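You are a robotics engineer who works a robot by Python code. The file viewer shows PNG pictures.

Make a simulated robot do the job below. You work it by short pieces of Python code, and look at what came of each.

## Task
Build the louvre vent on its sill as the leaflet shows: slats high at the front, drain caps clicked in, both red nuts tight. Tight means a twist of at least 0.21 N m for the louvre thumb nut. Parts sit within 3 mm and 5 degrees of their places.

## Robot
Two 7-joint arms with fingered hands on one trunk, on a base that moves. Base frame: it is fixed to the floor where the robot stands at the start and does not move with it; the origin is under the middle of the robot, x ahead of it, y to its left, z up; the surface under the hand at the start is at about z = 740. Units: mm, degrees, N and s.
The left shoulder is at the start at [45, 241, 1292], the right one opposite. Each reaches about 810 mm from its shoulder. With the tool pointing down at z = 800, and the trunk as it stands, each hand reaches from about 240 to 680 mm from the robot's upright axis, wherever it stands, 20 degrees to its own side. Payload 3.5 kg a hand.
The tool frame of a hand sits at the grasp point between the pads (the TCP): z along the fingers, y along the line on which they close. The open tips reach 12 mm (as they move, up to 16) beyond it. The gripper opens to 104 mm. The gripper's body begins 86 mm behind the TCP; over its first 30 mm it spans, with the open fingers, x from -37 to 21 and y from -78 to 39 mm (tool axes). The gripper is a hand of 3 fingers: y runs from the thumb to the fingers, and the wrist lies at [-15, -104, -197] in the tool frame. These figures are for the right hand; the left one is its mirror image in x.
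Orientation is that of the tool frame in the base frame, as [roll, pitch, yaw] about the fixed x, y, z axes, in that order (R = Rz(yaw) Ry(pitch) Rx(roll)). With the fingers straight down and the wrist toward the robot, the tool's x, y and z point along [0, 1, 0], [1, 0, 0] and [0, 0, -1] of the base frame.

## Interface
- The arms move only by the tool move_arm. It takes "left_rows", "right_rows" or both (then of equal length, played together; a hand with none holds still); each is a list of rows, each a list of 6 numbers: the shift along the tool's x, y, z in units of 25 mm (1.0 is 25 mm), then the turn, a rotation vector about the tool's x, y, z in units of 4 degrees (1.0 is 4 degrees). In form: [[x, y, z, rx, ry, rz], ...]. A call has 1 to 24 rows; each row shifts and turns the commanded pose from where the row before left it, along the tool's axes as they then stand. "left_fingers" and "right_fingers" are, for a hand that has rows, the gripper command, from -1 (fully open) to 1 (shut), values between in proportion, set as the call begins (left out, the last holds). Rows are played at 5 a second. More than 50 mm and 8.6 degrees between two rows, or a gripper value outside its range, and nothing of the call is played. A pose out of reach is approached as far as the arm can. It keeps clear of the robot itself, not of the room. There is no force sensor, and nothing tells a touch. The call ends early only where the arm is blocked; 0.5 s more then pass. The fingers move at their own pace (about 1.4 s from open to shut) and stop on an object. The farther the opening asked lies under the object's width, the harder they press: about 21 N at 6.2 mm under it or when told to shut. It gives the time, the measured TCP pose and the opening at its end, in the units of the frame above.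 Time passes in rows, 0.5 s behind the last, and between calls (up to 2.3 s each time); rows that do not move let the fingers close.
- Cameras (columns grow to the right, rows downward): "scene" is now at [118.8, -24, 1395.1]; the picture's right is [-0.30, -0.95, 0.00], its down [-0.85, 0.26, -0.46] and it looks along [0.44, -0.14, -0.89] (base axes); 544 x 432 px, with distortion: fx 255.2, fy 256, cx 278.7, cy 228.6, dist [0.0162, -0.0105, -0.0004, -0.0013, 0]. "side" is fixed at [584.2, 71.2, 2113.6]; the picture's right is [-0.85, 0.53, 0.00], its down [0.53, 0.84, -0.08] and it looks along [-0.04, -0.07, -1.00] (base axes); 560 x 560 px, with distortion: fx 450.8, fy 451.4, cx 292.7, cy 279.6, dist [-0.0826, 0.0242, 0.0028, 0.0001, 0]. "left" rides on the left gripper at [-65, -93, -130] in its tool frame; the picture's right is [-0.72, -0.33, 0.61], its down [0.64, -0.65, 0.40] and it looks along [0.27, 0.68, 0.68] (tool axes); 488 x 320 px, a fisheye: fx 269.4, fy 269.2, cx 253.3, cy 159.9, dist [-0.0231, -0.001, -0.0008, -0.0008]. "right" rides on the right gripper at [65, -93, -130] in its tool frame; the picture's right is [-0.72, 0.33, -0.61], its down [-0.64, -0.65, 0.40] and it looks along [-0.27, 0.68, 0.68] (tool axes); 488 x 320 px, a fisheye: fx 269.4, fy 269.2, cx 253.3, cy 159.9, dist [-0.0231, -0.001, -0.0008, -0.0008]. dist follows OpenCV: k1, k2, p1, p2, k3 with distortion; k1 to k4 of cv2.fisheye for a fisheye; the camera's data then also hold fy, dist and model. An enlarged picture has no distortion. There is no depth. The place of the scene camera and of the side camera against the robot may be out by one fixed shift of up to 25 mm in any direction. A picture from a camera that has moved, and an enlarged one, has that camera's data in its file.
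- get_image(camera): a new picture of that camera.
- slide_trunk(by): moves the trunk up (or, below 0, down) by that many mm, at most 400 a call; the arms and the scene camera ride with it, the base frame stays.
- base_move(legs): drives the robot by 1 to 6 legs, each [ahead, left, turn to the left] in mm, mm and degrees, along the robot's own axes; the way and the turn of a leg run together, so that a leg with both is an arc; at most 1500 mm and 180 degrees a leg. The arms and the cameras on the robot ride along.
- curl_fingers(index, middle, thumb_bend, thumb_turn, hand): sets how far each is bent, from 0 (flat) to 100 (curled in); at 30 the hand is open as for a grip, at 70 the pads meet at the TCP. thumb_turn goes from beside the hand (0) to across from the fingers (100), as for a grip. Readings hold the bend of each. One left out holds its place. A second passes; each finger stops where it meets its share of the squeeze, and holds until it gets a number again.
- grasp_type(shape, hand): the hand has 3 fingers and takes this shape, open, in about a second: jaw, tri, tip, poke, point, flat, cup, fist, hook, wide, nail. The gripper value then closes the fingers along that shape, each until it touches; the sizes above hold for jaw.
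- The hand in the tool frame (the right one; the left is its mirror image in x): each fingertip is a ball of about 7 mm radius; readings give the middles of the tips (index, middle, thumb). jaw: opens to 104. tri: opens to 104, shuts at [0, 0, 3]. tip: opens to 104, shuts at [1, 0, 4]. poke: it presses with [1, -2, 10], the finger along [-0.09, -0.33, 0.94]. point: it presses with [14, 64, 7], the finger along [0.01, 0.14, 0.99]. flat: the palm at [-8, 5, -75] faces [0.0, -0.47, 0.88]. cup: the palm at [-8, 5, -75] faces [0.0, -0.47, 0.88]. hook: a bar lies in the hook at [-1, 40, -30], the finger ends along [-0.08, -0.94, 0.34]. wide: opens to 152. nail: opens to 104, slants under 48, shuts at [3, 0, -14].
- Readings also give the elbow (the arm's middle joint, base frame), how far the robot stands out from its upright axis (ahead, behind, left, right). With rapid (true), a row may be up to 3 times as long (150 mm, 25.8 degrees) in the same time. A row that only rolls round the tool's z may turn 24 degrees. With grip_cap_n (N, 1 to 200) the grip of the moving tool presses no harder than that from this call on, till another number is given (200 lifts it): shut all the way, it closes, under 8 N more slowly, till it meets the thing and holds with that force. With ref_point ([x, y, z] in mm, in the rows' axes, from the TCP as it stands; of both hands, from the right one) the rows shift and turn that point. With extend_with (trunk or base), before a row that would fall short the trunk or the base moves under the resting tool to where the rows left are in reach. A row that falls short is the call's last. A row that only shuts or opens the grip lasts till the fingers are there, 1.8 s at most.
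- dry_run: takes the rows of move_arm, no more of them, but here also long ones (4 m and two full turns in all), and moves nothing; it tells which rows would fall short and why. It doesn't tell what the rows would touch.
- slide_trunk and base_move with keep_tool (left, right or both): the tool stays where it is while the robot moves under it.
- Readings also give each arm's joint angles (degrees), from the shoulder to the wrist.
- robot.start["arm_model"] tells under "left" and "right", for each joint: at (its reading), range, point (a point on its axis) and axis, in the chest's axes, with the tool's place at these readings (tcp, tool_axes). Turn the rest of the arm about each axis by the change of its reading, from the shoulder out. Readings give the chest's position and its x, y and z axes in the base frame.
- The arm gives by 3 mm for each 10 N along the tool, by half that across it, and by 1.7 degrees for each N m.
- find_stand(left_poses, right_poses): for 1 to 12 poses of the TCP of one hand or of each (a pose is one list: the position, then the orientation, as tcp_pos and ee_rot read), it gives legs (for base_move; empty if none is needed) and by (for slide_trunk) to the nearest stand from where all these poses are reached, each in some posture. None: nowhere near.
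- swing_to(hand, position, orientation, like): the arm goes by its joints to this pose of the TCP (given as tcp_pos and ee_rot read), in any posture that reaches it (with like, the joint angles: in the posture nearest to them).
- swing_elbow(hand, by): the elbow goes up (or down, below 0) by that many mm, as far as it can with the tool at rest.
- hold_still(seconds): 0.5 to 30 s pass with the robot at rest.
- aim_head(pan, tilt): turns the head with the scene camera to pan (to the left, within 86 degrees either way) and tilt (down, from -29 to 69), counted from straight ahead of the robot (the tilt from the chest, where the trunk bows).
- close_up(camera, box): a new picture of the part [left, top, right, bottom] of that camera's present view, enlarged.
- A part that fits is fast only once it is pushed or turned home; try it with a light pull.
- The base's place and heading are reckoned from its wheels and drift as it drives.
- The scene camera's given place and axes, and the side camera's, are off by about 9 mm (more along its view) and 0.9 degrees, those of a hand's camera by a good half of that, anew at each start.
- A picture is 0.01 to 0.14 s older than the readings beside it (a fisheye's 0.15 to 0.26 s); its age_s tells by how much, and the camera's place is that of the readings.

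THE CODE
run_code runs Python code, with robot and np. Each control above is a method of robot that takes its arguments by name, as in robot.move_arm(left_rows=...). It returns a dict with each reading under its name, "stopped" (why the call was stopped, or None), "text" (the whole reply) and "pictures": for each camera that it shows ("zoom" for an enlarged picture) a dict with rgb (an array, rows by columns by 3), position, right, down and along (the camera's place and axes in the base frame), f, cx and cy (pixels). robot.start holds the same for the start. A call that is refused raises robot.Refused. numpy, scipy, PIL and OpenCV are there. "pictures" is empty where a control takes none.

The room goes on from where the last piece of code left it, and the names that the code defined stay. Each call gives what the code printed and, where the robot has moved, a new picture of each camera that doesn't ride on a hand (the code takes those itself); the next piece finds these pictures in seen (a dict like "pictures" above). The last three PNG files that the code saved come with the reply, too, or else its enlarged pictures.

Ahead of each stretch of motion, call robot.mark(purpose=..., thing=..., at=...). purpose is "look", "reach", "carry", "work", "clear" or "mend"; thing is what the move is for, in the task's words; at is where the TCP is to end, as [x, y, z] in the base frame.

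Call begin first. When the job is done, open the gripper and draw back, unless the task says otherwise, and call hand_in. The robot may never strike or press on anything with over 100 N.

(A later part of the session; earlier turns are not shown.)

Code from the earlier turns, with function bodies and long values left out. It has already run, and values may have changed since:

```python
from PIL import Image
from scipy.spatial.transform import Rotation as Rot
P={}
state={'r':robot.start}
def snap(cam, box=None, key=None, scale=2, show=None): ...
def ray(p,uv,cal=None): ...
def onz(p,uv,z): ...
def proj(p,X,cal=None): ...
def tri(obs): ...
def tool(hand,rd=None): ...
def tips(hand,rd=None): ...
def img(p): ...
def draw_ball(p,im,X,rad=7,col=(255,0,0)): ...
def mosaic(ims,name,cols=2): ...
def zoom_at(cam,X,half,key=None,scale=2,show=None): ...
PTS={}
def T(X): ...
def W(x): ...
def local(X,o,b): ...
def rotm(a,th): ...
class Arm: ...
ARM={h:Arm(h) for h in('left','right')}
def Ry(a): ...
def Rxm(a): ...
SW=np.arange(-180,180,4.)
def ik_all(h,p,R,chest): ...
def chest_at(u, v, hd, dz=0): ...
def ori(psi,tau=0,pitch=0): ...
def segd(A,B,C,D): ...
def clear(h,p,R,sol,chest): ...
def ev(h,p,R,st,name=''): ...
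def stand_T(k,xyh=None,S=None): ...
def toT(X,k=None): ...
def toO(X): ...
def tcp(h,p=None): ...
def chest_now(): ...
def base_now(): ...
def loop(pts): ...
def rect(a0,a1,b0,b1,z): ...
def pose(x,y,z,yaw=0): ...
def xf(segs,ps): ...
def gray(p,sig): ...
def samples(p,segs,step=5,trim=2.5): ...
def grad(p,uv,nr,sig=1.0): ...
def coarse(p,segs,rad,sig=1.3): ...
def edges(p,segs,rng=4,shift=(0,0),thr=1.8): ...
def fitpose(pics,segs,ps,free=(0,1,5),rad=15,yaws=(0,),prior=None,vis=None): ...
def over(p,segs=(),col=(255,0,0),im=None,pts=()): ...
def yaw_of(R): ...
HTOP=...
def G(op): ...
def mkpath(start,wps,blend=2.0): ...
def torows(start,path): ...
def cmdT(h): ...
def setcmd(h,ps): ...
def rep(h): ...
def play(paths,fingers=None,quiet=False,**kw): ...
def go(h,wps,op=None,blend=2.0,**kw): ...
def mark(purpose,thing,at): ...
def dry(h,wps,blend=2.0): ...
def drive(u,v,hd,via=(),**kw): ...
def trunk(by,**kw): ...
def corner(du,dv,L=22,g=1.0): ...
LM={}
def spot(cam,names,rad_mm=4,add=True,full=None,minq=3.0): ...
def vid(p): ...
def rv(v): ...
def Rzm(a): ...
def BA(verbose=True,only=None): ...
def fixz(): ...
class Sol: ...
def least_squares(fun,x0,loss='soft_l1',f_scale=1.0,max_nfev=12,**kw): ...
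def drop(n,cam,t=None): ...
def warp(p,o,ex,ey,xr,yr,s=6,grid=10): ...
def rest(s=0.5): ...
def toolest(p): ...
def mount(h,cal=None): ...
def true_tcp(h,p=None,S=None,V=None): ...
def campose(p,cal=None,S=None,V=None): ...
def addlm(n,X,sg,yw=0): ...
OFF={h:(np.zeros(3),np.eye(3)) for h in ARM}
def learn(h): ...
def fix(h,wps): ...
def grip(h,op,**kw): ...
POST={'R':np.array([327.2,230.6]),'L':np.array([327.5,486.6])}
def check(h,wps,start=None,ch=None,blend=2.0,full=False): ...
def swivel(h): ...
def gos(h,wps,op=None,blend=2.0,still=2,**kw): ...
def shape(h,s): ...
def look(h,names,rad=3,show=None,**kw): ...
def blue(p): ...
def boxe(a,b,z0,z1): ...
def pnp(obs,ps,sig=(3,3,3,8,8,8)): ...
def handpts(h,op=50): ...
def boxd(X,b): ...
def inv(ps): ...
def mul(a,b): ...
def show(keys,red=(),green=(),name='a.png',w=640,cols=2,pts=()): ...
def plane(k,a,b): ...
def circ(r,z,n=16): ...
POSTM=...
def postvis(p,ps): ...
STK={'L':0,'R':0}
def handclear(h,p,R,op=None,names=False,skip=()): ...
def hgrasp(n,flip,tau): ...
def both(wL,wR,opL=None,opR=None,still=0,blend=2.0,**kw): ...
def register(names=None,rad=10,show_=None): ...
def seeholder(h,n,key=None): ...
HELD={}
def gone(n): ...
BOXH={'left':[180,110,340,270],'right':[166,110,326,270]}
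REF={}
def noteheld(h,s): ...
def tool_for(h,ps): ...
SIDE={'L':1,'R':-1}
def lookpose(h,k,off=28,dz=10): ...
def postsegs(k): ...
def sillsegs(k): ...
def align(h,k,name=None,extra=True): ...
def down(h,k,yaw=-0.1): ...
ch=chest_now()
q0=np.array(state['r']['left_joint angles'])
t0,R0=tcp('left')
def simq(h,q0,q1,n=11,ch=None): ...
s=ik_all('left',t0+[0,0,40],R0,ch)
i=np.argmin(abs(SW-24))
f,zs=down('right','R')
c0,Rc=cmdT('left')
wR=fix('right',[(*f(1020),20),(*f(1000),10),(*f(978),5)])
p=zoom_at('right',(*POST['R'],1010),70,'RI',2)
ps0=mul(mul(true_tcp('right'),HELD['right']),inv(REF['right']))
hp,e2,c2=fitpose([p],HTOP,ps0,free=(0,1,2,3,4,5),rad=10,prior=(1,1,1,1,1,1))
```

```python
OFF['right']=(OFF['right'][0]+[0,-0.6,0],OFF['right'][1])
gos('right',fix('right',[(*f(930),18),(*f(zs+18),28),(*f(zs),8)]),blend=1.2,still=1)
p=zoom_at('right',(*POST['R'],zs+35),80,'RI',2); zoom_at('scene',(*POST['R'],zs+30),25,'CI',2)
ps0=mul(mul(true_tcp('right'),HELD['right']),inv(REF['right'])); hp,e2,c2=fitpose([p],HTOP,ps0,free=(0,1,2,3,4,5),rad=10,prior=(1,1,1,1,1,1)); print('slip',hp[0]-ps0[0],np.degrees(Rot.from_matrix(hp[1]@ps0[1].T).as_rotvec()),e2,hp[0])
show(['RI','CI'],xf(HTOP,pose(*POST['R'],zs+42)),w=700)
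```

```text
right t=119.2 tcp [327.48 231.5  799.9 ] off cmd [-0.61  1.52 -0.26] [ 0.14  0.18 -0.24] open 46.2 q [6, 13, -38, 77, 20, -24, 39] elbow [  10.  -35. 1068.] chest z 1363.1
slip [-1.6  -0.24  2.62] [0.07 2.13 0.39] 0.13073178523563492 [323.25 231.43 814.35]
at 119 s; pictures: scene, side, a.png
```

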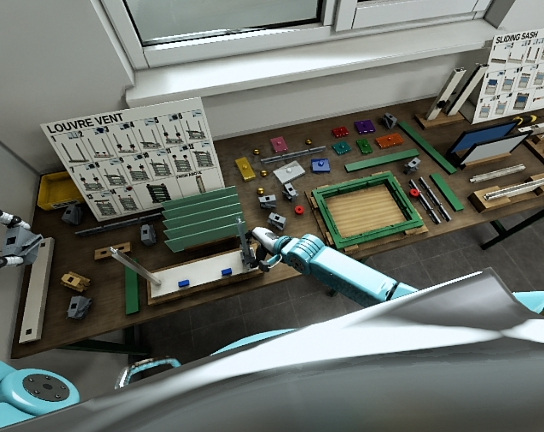

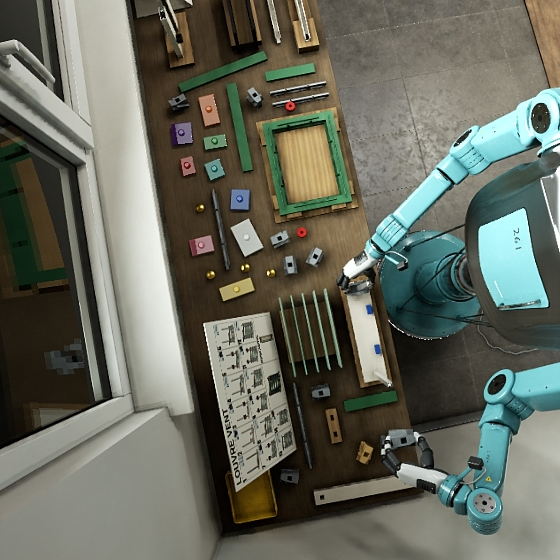

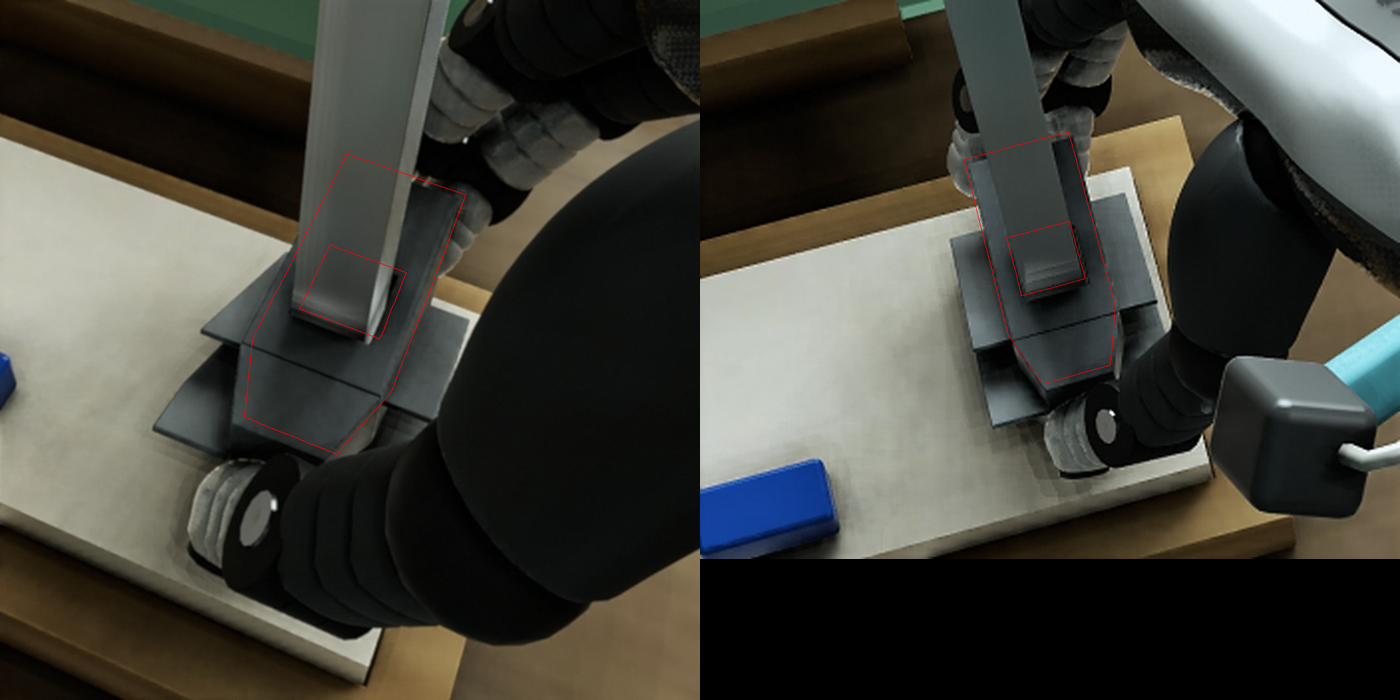

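```python
def release(h,k,then=(),op=66):
    c0,Rc=cmdT(h); mark('clear','slat holder',then[-1][0] if then else c0+[0,SIDE[k]*60,45])
    grip(h,op,quiet=True); STK[k]+=1
    return [(c0+[0,SIDE[k]*55,40],Rc,25)]+list(then)
go('right',release('right','R',[((345,110,880),ori(5,-35))]))
tL=lookpose('left','L',75,45); Rz,o=stand_T(state['stand'])
def swing(h,ps,like=None):
    Rz,o=stand_T(state['stand']); p=Rz.T@(ps[0]-o); e=Rot.from_matrix(Rz.T@ps[1]).as_euler('xyz',degrees=True)
    r=robot.swing_to(hand=h,position=[float(x) for x in p],orientation=[float(x) for x in e],**({} if like is None else {'like':[float(x) for x in like]})); state['r']=r
    setcmd(h,ps); print(r['stopped']); rep(h); return r
s=ik_all('left',*tL,chest_now()); i=np.argmin(abs(SW-16)); print(tL[0],s['qa'][i]); simq('left',np.array(state['r']['left_joint angles']),s['qa'][i],7)
mark('mend','slat holder',tL[0])
try: r=swing('left',tL,s['qa'][i])
except robot.Refused as ex: print('refused',ex)
```

```text
right t=122.3 tcp [345.51 111.43 878.9 ] off cmd [ 0.51  1.43 -1.1 ] [ 0.1   0.01 -0.13] open 66.2 q [11, 40, -42, 94, 48, -27, 35] elbow [  26. -164. 1128.] chest z 1363.2
[ 329.52  560.62 1086.73] [ -0.07  26.94  24.81 118.75  64.99 -85.42  14.34]
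0.0 [ 341.  597. 1078.] [  72.  552. 1083.] {}
0.2 [ 406.  579. 1206.] [  57.  568. 1082.] {}
0.3 [ 403.  618. 1345.] [  42.  583. 1082.] {}
0.5 [ 397.  719. 1389.] [  27.  599. 1084.] {}
0.7 [ 432.  773. 1303.] [  13.  614. 1087.] {}
0.8 [ 438.  696. 1166.] [  -1.  629. 1092.] {}
1.0 [ 330.  561. 1087.] [ -15.  643. 1098.] {}
refused it found no way there; nothing moved
at 122 s; pictures: scene, side
```

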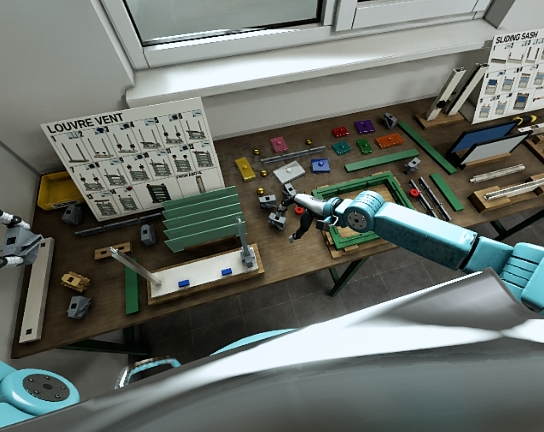

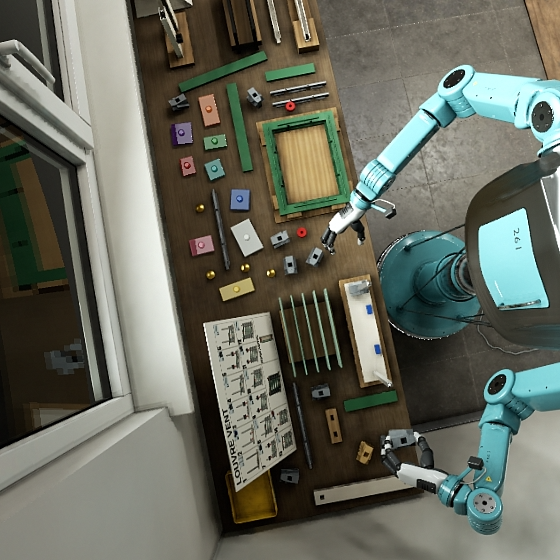

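```python
q0=np.array(state['r']['left_joint angles']); q1=s['qa'][i]; qm=q0+(q1-q0)*0.56; cp,cR=chest_now(); p,R,_,_=ARM['left'].fk(qm); mid=(cR@p+cp,cR@R); print(qm,mid[0])
try:
    r=swing('left',mid,qm); print(r['left_opening'])
    r=swing('left',tL,q1)
except robot.Refused as ex: print('refused',ex)
```

```text
[  7.93  18.17  32.33 115.65 -22.7    0.52  83.89] [ 406.4   750.48 1371.15]
refused it found no way there; nothing moved
at 122 s; pictures: scene, side
```

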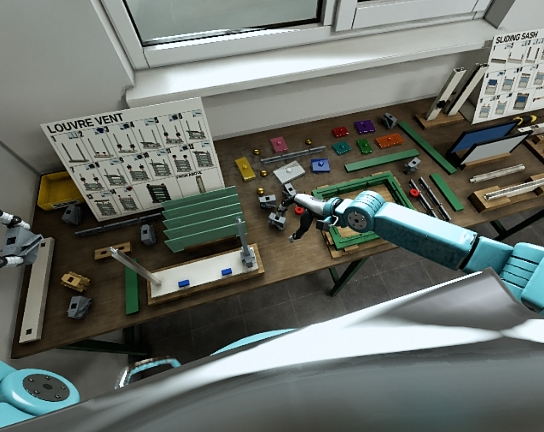

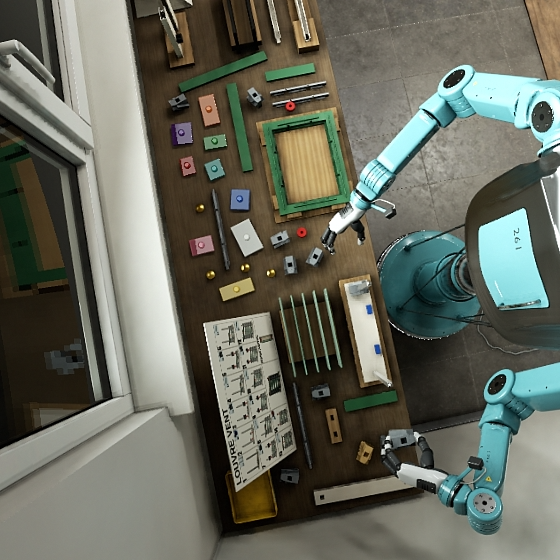

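```python
def qpath(h,qs,n):
    cp,cR=chest_now(); qs=np.array(qs); d=np.r_[0,np.cumsum(np.abs(np.diff(qs,axis=0)).max(1))]; out=[]
    for a in np.linspace(0,d[-1],n+1)[1:]:
        q=np.array([np.interp(a,d,qs[:,j]) for j in range(7)]); p,R,_,_=ARM[h].fk(q); out.append((cR@p+cp,cR@R))
    return out
def dryp(h,path):
    r=robot.dry_run(**{h+'_rows':torows(cmdT(h),path)}); print(r['text'].split('\n')[0]); return r
fL,zsL=down('left','L')
for name,qs in (('linear',[q0,q1]),):
    path=qpath('left',qs,20); print(name,np.array([p for p,R in path])[::3].round().tolist())
    rows=np.array(torows(cmdT('left'),path)); print((np.linalg.norm(rows[:,:3],axis=1)*25).max(),(np.linalg.norm(rows[:,3:],axis=1)*4).max())
    dryp('left',path+[fL(1020),fL(950),fL(770)])
```

```text
linear [[369.0, 590.0, 1109.0], [410.0, 581.0, 1237.0], [401.0, 627.0, 1355.0], [397.0, 719.0, 1389.0], [428.0, 773.0, 1316.0], [445.0, 721.0, 1191.0], [375.0, 597.0, 1100.0]]
59.69906636046477 16.6284586056151
left hand would fall short: row 22, 23 (row 22: joint 1, 7 at its end (1 is at the shoulder); short by 51.0 mm and 0.0 degrees; another posture of the arm reaches the last pose; with extend_with the robot looks for a place from which the rows are in reach)
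at 122 s; pictures: scene, side
```

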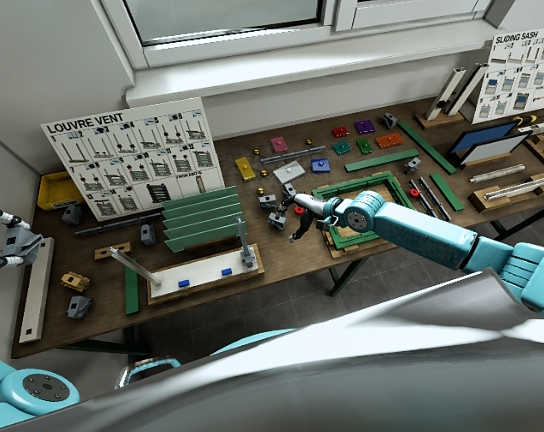

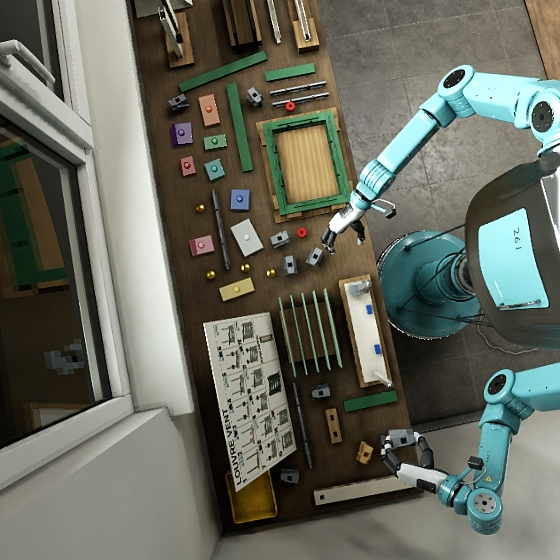

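```python
def qpose(h,q):
    cp,cR=chest_now(); p,R,_,_=ARM[h].fk(q); return cR@p+cp,cR@R
path=qpath('left',[q0,q0+(q1-q0)*0.36],4); gos('left',path,still=0); qn=np.array(state['r']['left_joint angles'])
done=False
for a in(1.0,0.85,0.72):
    qm=q0+(q1-q0)*a
    simq('left',qn,qm,5)
    try: r=swing('left',tL if a==1 else qpose('left',qm),qm); done=True; break
    except robot.Refused as ex: print(a,'refused',ex)
```

```text
left t=125.6 tcp [ 401.06  631.48 1361.9 ] off cmd [ 1.1  -0.53  0.88] [0.37 0.33 0.35] open 45.5 q [12, 13, 36, 114, -65, 41, 117] elbow [  45.  579. 1082.] chest z 1363.4
0.0 [ 401.  630. 1361.] [  45.  580. 1082.] {}
0.2 [ 397.  729. 1389.] [  29.  596. 1083.] {}
0.5 [ 433.  774. 1298.] [  14.  612. 1087.] {}
0.8 [ 437.  692. 1164.] [  -1.  628. 1092.] {}
1.0 [ 330.  561. 1087.] [ -15.  643. 1098.] {}
None
left t=130.3 tcp [ 328.08  559.63 1085.7 ] off cmd [-1.43 -0.99 -1.03] [ 0.05 -0.11  0.08] open 44.5 q [-4, 34, 21, 119, 68, -78, 18] elbow [ -34.  674. 1116.] chest z 1363.6
at 130 s; pictures: scene, side
```

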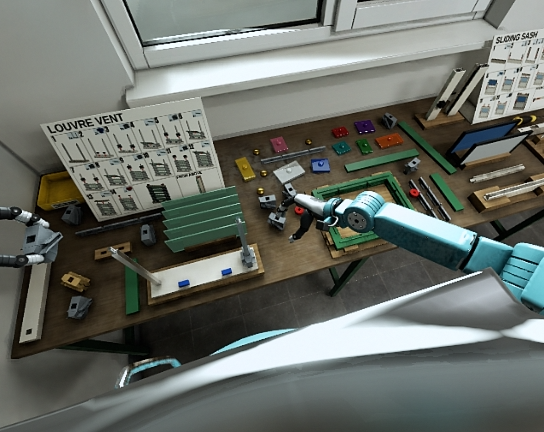

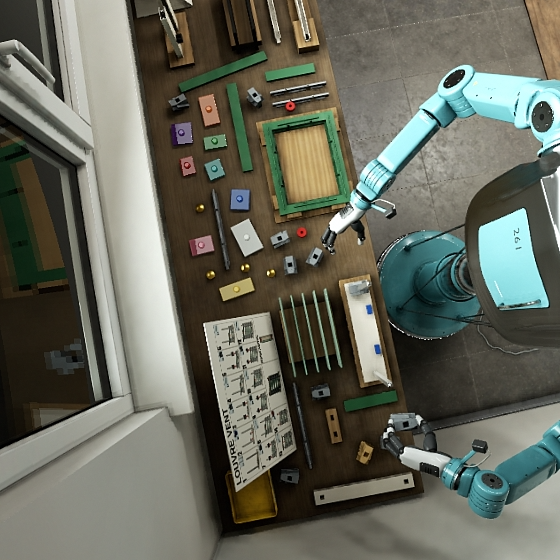

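```python
def inhand(h,rad=25):
    p=snap(h,BOXH[h],h+'G2',2); t0=true_tcp(h); ps0=mul(mul(t0,HELD[h]),inv(REF[h])); hp,e,c=fitpose([p],HTOP,ps0,free=(0,1,2,3,4,5),rad=rad,prior=(2,2,0.3,3,3,3),yaws=(-2,0,2))
    print(h,'slip',hp[0]-ps0[0],np.degrees(Rot.from_matrix(hp[1]@ps0[1].T).as_rotvec()),round(e,2),c,state['r'][h+'_fingertips']); HELD[h]=mul(inv(t0),mul(hp,REF[h])); return over(p,xf(HTOP,hp)).resize((700,700),Image.LANCZOS)
i1=inhand('left'); OFF['left']=(np.array([1.0,0.5,0.8]),np.eye(3))
tL=lookpose('left','L',32); mark('carry','slat holder',tL[0]); gos('left',fix('left',[(*tL,25)]))
mosaic([i1,align('left','L')],'a.png')
```

```text
left slip [ 1.44  1.04 -1.26] [-1.22  0.26  0.02] 0.09 138 [[-6.0, 28.6, 3.8], [11.4, 30.3, 4.5], [0.3, -32.0, 3.0]]
left t=131.7 tcp [ 329.4  515.5 1053.9] off cmd [ 0.28 -1.8   0.14] [-0.07  0.22  0.15] open 44.5 q [-5, 29, 14, 122, 59, -73, 20] elbow [ -36.  650. 1100.] chest z 1363.6
left post off [-0.24 -1.73  0.02] [ 0.04  0.17 -0.11] 0.15 348 | slip [-0.81 -0.88 -1.39] [-1.72  0.9   0.06] 0.13 | holder bottom vs stud [-0.47 30.54  8.85] tilt [-1.77  0.95  0.15]
at 132 s; pictures: scene, side, a.png
```

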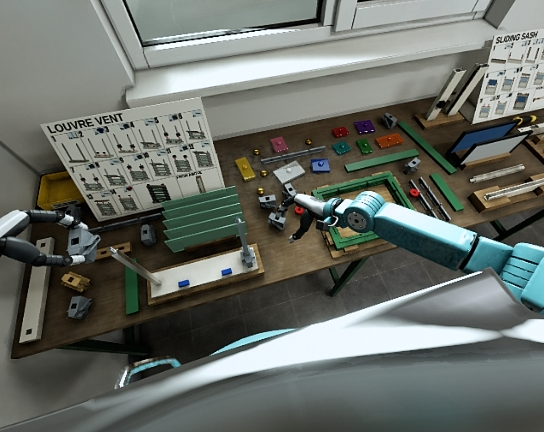

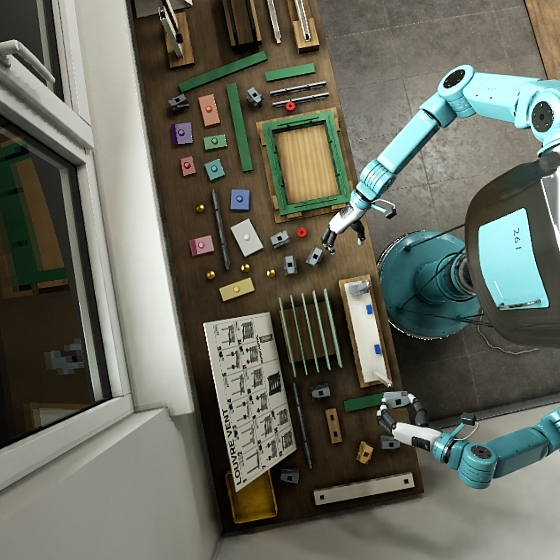

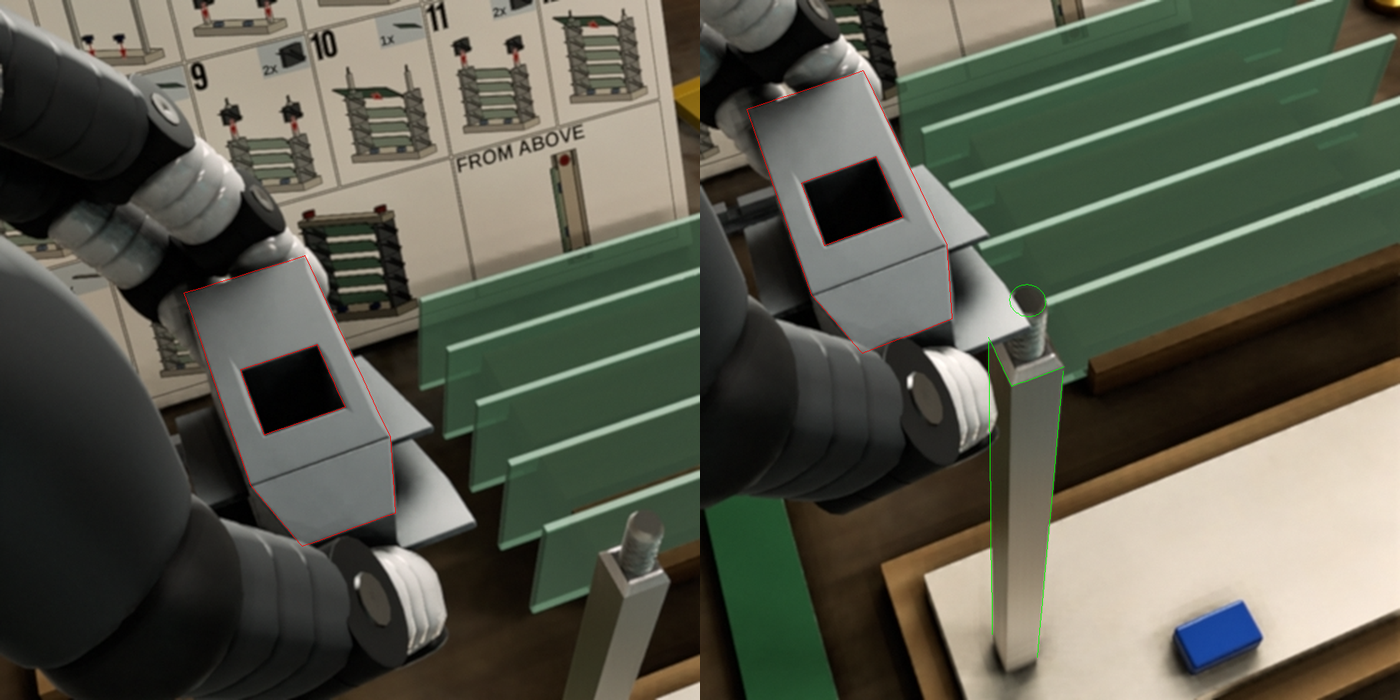

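```python
def rel_fit(h,key,ps_t,segs=HTOP,prior=(3,3,3,5,5,5)):
    p=P[key]; t0=true_tcp(h,p); hp,e,c=fitpose([p],segs,mul(t0,ps_t),free=(0,1,2,3,4,5),rad=10,prior=prior); r=mul(inv(t0),hp); return r,e
snap('left',BOXH['left'],'leftG3',2); base=mul(HELD['left'],inv(REF['left'])); fits={}
for key in('leftG','leftG2','leftG3','leftP'):
    r,e=rel_fit('left',key,base); fits[key]=r; d=mul(inv(base),r); print(key,d[0],np.degrees(Rot.from_matrix(d[1]).as_rotvec()),round(e,3))
# fins, from the picture in which the holder stood on the table
ps=mul(true_tcp('left',P['leftG']),mul(fits['leftG'],REF['left']))
def on_plane(k,uv,ps,axis,val):
    c,d=ray(k,uv); c=ps[1].T@(c-ps[0]); d=d@ps[1]; return c+d*((val-c[axis])/d[:,axis])[:,None]
print(on_plane('leftG',[(609,597),(671,733),(509,496),(580,613),(627,662)],ps,1,-19))
mosaic([img('leftG').resize((650,650)),img('leftG2').resize((650,650)),img('leftG3').resize((650,650))],'a.png',3)
```

```text
leftG [-0.38  0.24  2.6 ] [ 1.   -1.32  0.42] 0.08
leftG2 [0.46 0.48 1.59] [ 1.6  -1.03 -0.04] 0.082
leftG3 [-0.12  0.    0.09] [-0.    0.09 -0.07] 0.092
leftP [ 0.01 -0.   -0.02] [-0.19  0.01  0.02] 0.141
[[-10.96 -19.    -7.14]
 [-26.81 -19.   -10.59]
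 [ 23.85 -19.   -30.98]
 [ -1.53 -19.   -23.93]
 [-15.63 -19.   -13.64]]
at 132 s; pictures: a.png
```

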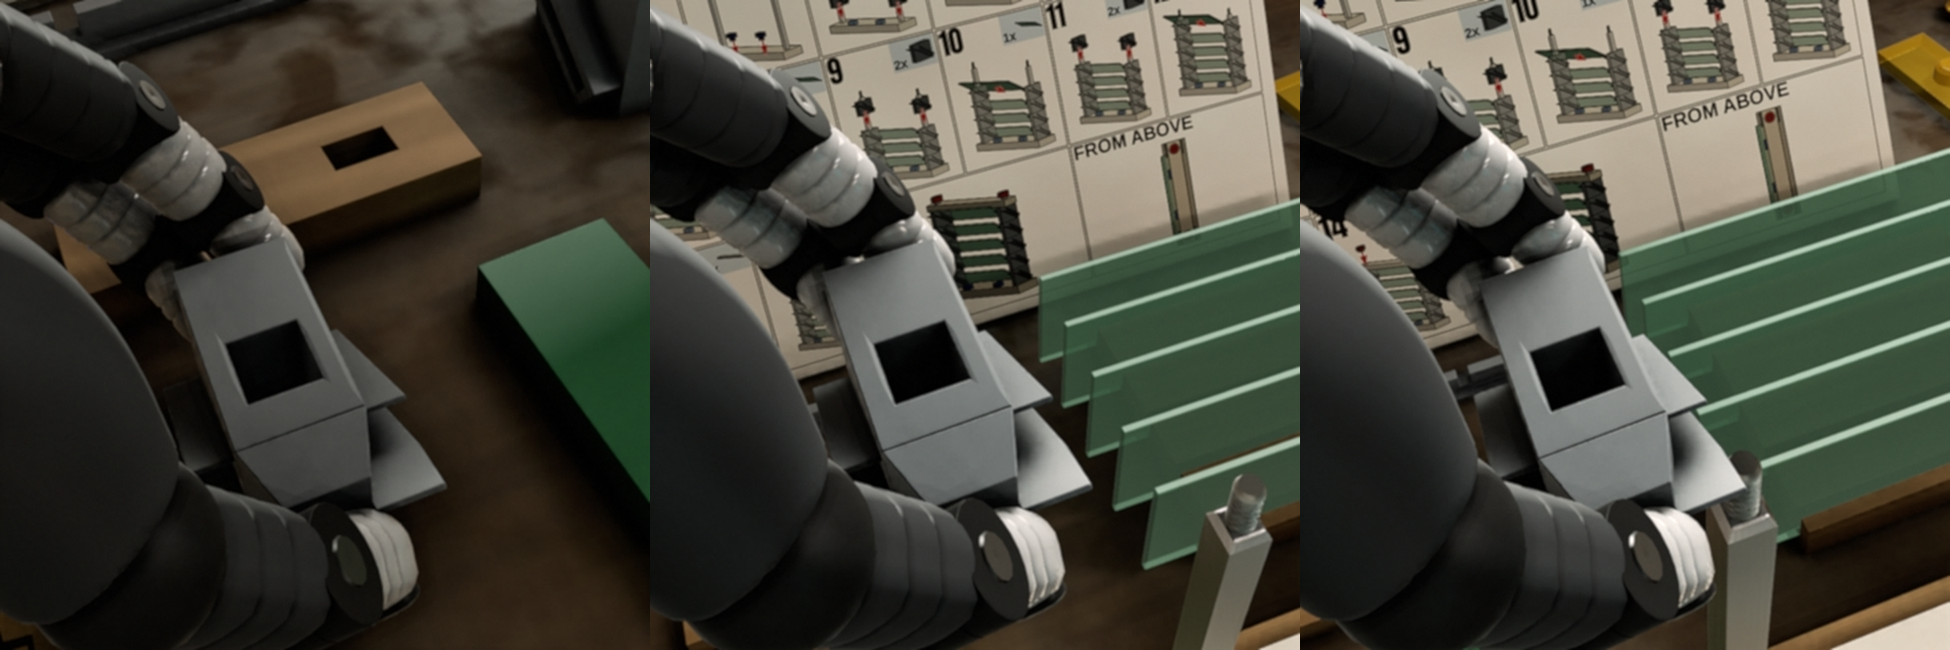

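```python
def true_tcp_now(h):
    p=snap(h,None,None,1); toolest(p); return true_tcp(h)
def inhand(h,rad=20):
    p=snap(h,BOXH[h],h+'G2',2); t0=true_tcp(h,p); ps0=mul(mul(t0,HELD[h]),inv(REF[h])); hp,e,c=fitpose([p],HTOP,ps0,free=(0,1,2,3,4,5),rad=rad,prior=(2,2,1,3,3,3))
    print(h,'slip',hp[0]-ps0[0],np.degrees(Rot.from_matrix(hp[1]@ps0[1].T).as_rotvec()),round(e,2),c,state['r'][h+'_fingertips']); HELD[h]=mul(inv(t0),mul(hp,REF[h])); return over(p,xf(HTOP,hp)).resize((600,600),Image.LANCZOS)
f,zs=down('left','L'); gos('left',fix('left',[(*f(1019),20)]),op=0,grip_cap_n=11,blend=1.2,still=1)
inhand('left').save('a.png')
```

```text
left t=132.7 tcp [ 329.85  484.82 1052.2 ] off cmd [ 0.8  -0.93  0.26] [0.15 0.08 0.04] open 43.9 q [-5, 27, 9, 126, 52, -73, 23] elbow [ -36.  638. 1095.] chest z 1363.6
left slip [-0.28  0.13  0.1 ] [-0.22  0.16 -0.32] 0.1 130 [[-5.9, 28.7, 3.7], [11.1, 29.0, 3.9], [0.3, -32.0, 3.0]]
at 133 s; pictures: scene, side, a.png
```

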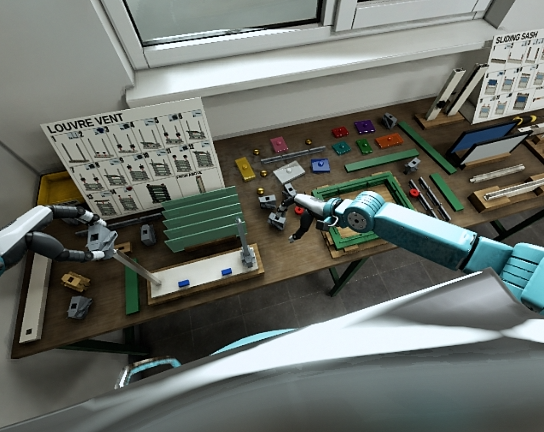

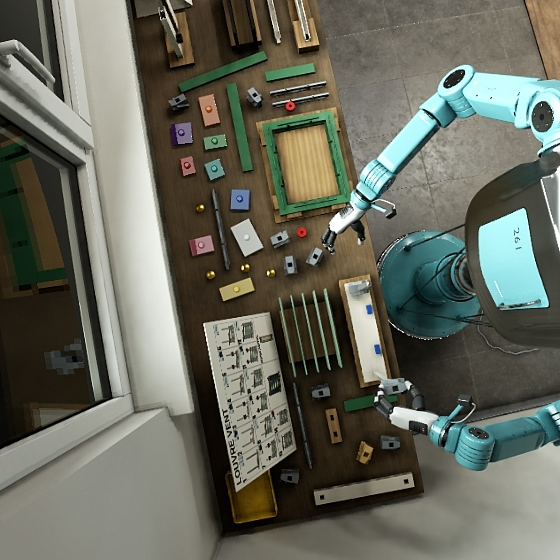

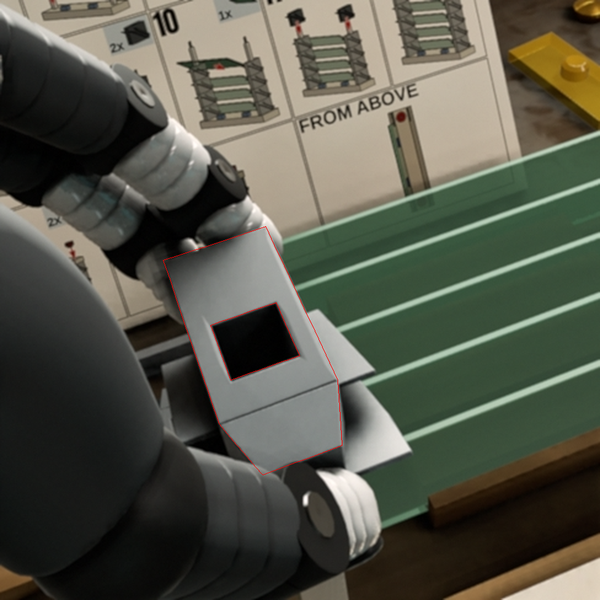

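```python
def slipcheck(h,k,z,key):
    p=zoom_at(h,(*POST[k],z),75,key,2); t0=true_tcp(h,p); ps0=mul(mul(t0,HELD[h]),inv(REF[h])); hp,e2,c2=fitpose([p],HTOP,ps0,free=(0,1,2,3,4,5),rad=12,prior=(1,1,1,1,1,1))
    s=hp[0]-ps0[0]; a=np.degrees(Rot.from_matrix(hp[1]@ps0[1].T).as_rotvec()); dz=tcp(h)[0][2]-cmdT(h)[0][2]; print(h,'slip',s,a,round(e2,2),'top',hp[0],'dz',round(dz,1))
    return np.linalg.norm(s)<2.5 and np.abs(a).max()<3 and dz<3,hp
f,zs=down('left','L'); mark('carry','slat holder',f(zs)[0])
gos('left',fix('left',[(*f(1000),10),(*f(978),5)]),blend=1.2,still=1)
ok,hp=slipcheck('left','L',1015,'LI')
if ok:
    gos('left',fix('left',[(*f(930),18),(*f(zs+18),28),(*f(zs),8)]),blend=1.2,still=1)
    zoom_at('left',(*POST['L'],zs+35),80,'LI2',2); zoom_at('scene',(*POST['L'],zs+30),25,'CI',2)
    show(['LI','LI2','CI'],xf(HTOP,pose(*POST['L'],zs+42)),w=560,cols=3)
else: show(['LI'],xf(HTOP,hp),xf(POSTM,pose(*POST['L'],1012)),cols=1)
```

```text
left t=134.6 tcp [ 330.29  485.95 1010.3 ] off cmd [ 0.92  0.28 -0.54] [-0.07  0.33 -0.24] open 44.2 q [-7, 25, 7, 120, 51, -67, 17] elbow [ -50.  625. 1091.] chest z 1363.6
left slip [-0.2  -0.16  0.03] [0.01 0.25 0.35] 0.1 top [ 327.28  486.71 1019.18] dz -0.5
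left t=137.4 tcp [329.19 485.75 803.3 ] off cmd [-0.18  0.08  1.06] [ 0.02 -0.09  0.04] open 43.4 q [-4, 17, -2, 76, 67, -39, -22] elbow [ -32.  585. 1075.] chest z 1365.2
at 137 s; pictures: scene, side, a.png
```

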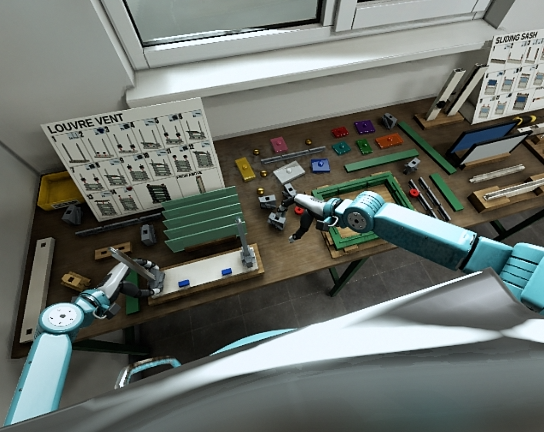

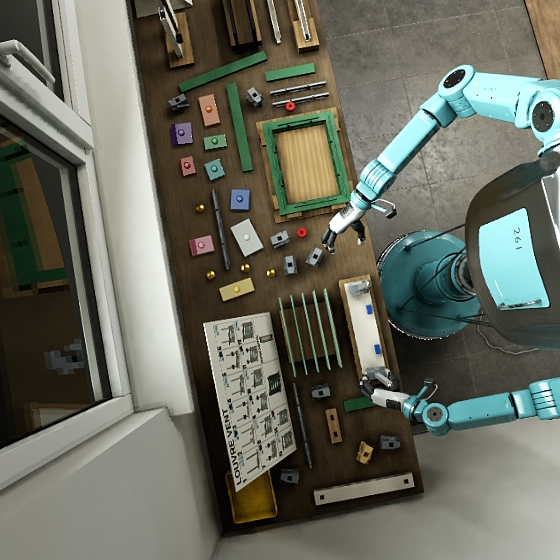

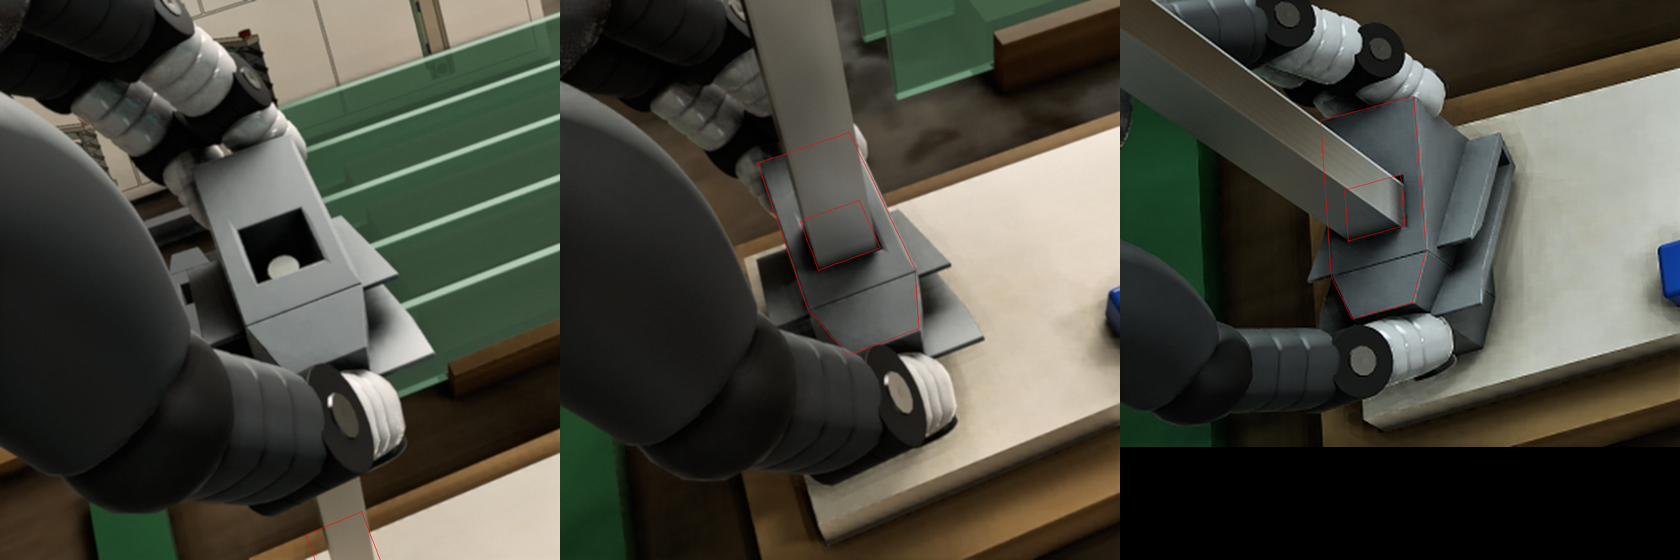

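```python
look('right',['H2','H3','H4'],rad=4)
ims=[]
p=zoom_at('right',PTS['H2']-[0,0,20],45,'Rslot',2); ps=pose(*PTS['H2'],LM['H2'][1]); side=np.sign((campose(p)[0]-ps[0])@ps[1][:,1]); print(side,(campose(p)[0]-ps[0])@ps[1])
ims.append(warp(p,ps[0]+ps[1]@[0,19*side,0],ps[1][:,0],(0,0,-1),(-32,32),(-3,47),12,5))
p=P['rightG']; ims.append(warp(p,ps[0]+ps[1]@[0,19*side,0],ps[1][:,0],(0,0,-1),(-32,32),(-3,47),12,5))
p=zoom_at('scene',(*POST['L'],790),14,'Cslot',2); ims.append(warp(p,np.array([POST['L'][0],POST['L'][1]-19,811.4]),(1,0,0),(0,0,-1),(-32,32),(-3,47),12,5))
p=zoom_at('left',(*POST['R'],790),22,'Lslot',2); ims.append(warp(p,np.array([POST['R'][0],POST['R'][1]+19,811.4]),(1,0,0),(0,0,-1),(-32,32),(-3,47),12,5))
mosaic(ims,'a.png')
p=zoom_at('side',(490,328,822),55,'Sslats',2); warp(p,np.array([0,0,823.]),(0,-1,0),(-1,0,0),(-455,-200),(-575,-410),5,10).save('b.png')
p=zoom_at('scene',(440,328,800),55,'Cslats',2); warp(p,np.array([423.,0,0]),(0,-1,0),(0,0,-1),(-455,-200),(-835,-735),5,10).save('c.png')
```

```text
right {'H2': ([0.4, 0.2], np.float64(10.2), 'ok'), 'H3': ([-4.4, -1.8], np.float64(0.5), 'BAD'), 'H4': ([-1.9, -0.2], np.float64(0.3), 'BAD')}
-1.0 [ 129.61 -117.89  243.23]
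at 137 s; pictures: a.png, b.png, c.png
```

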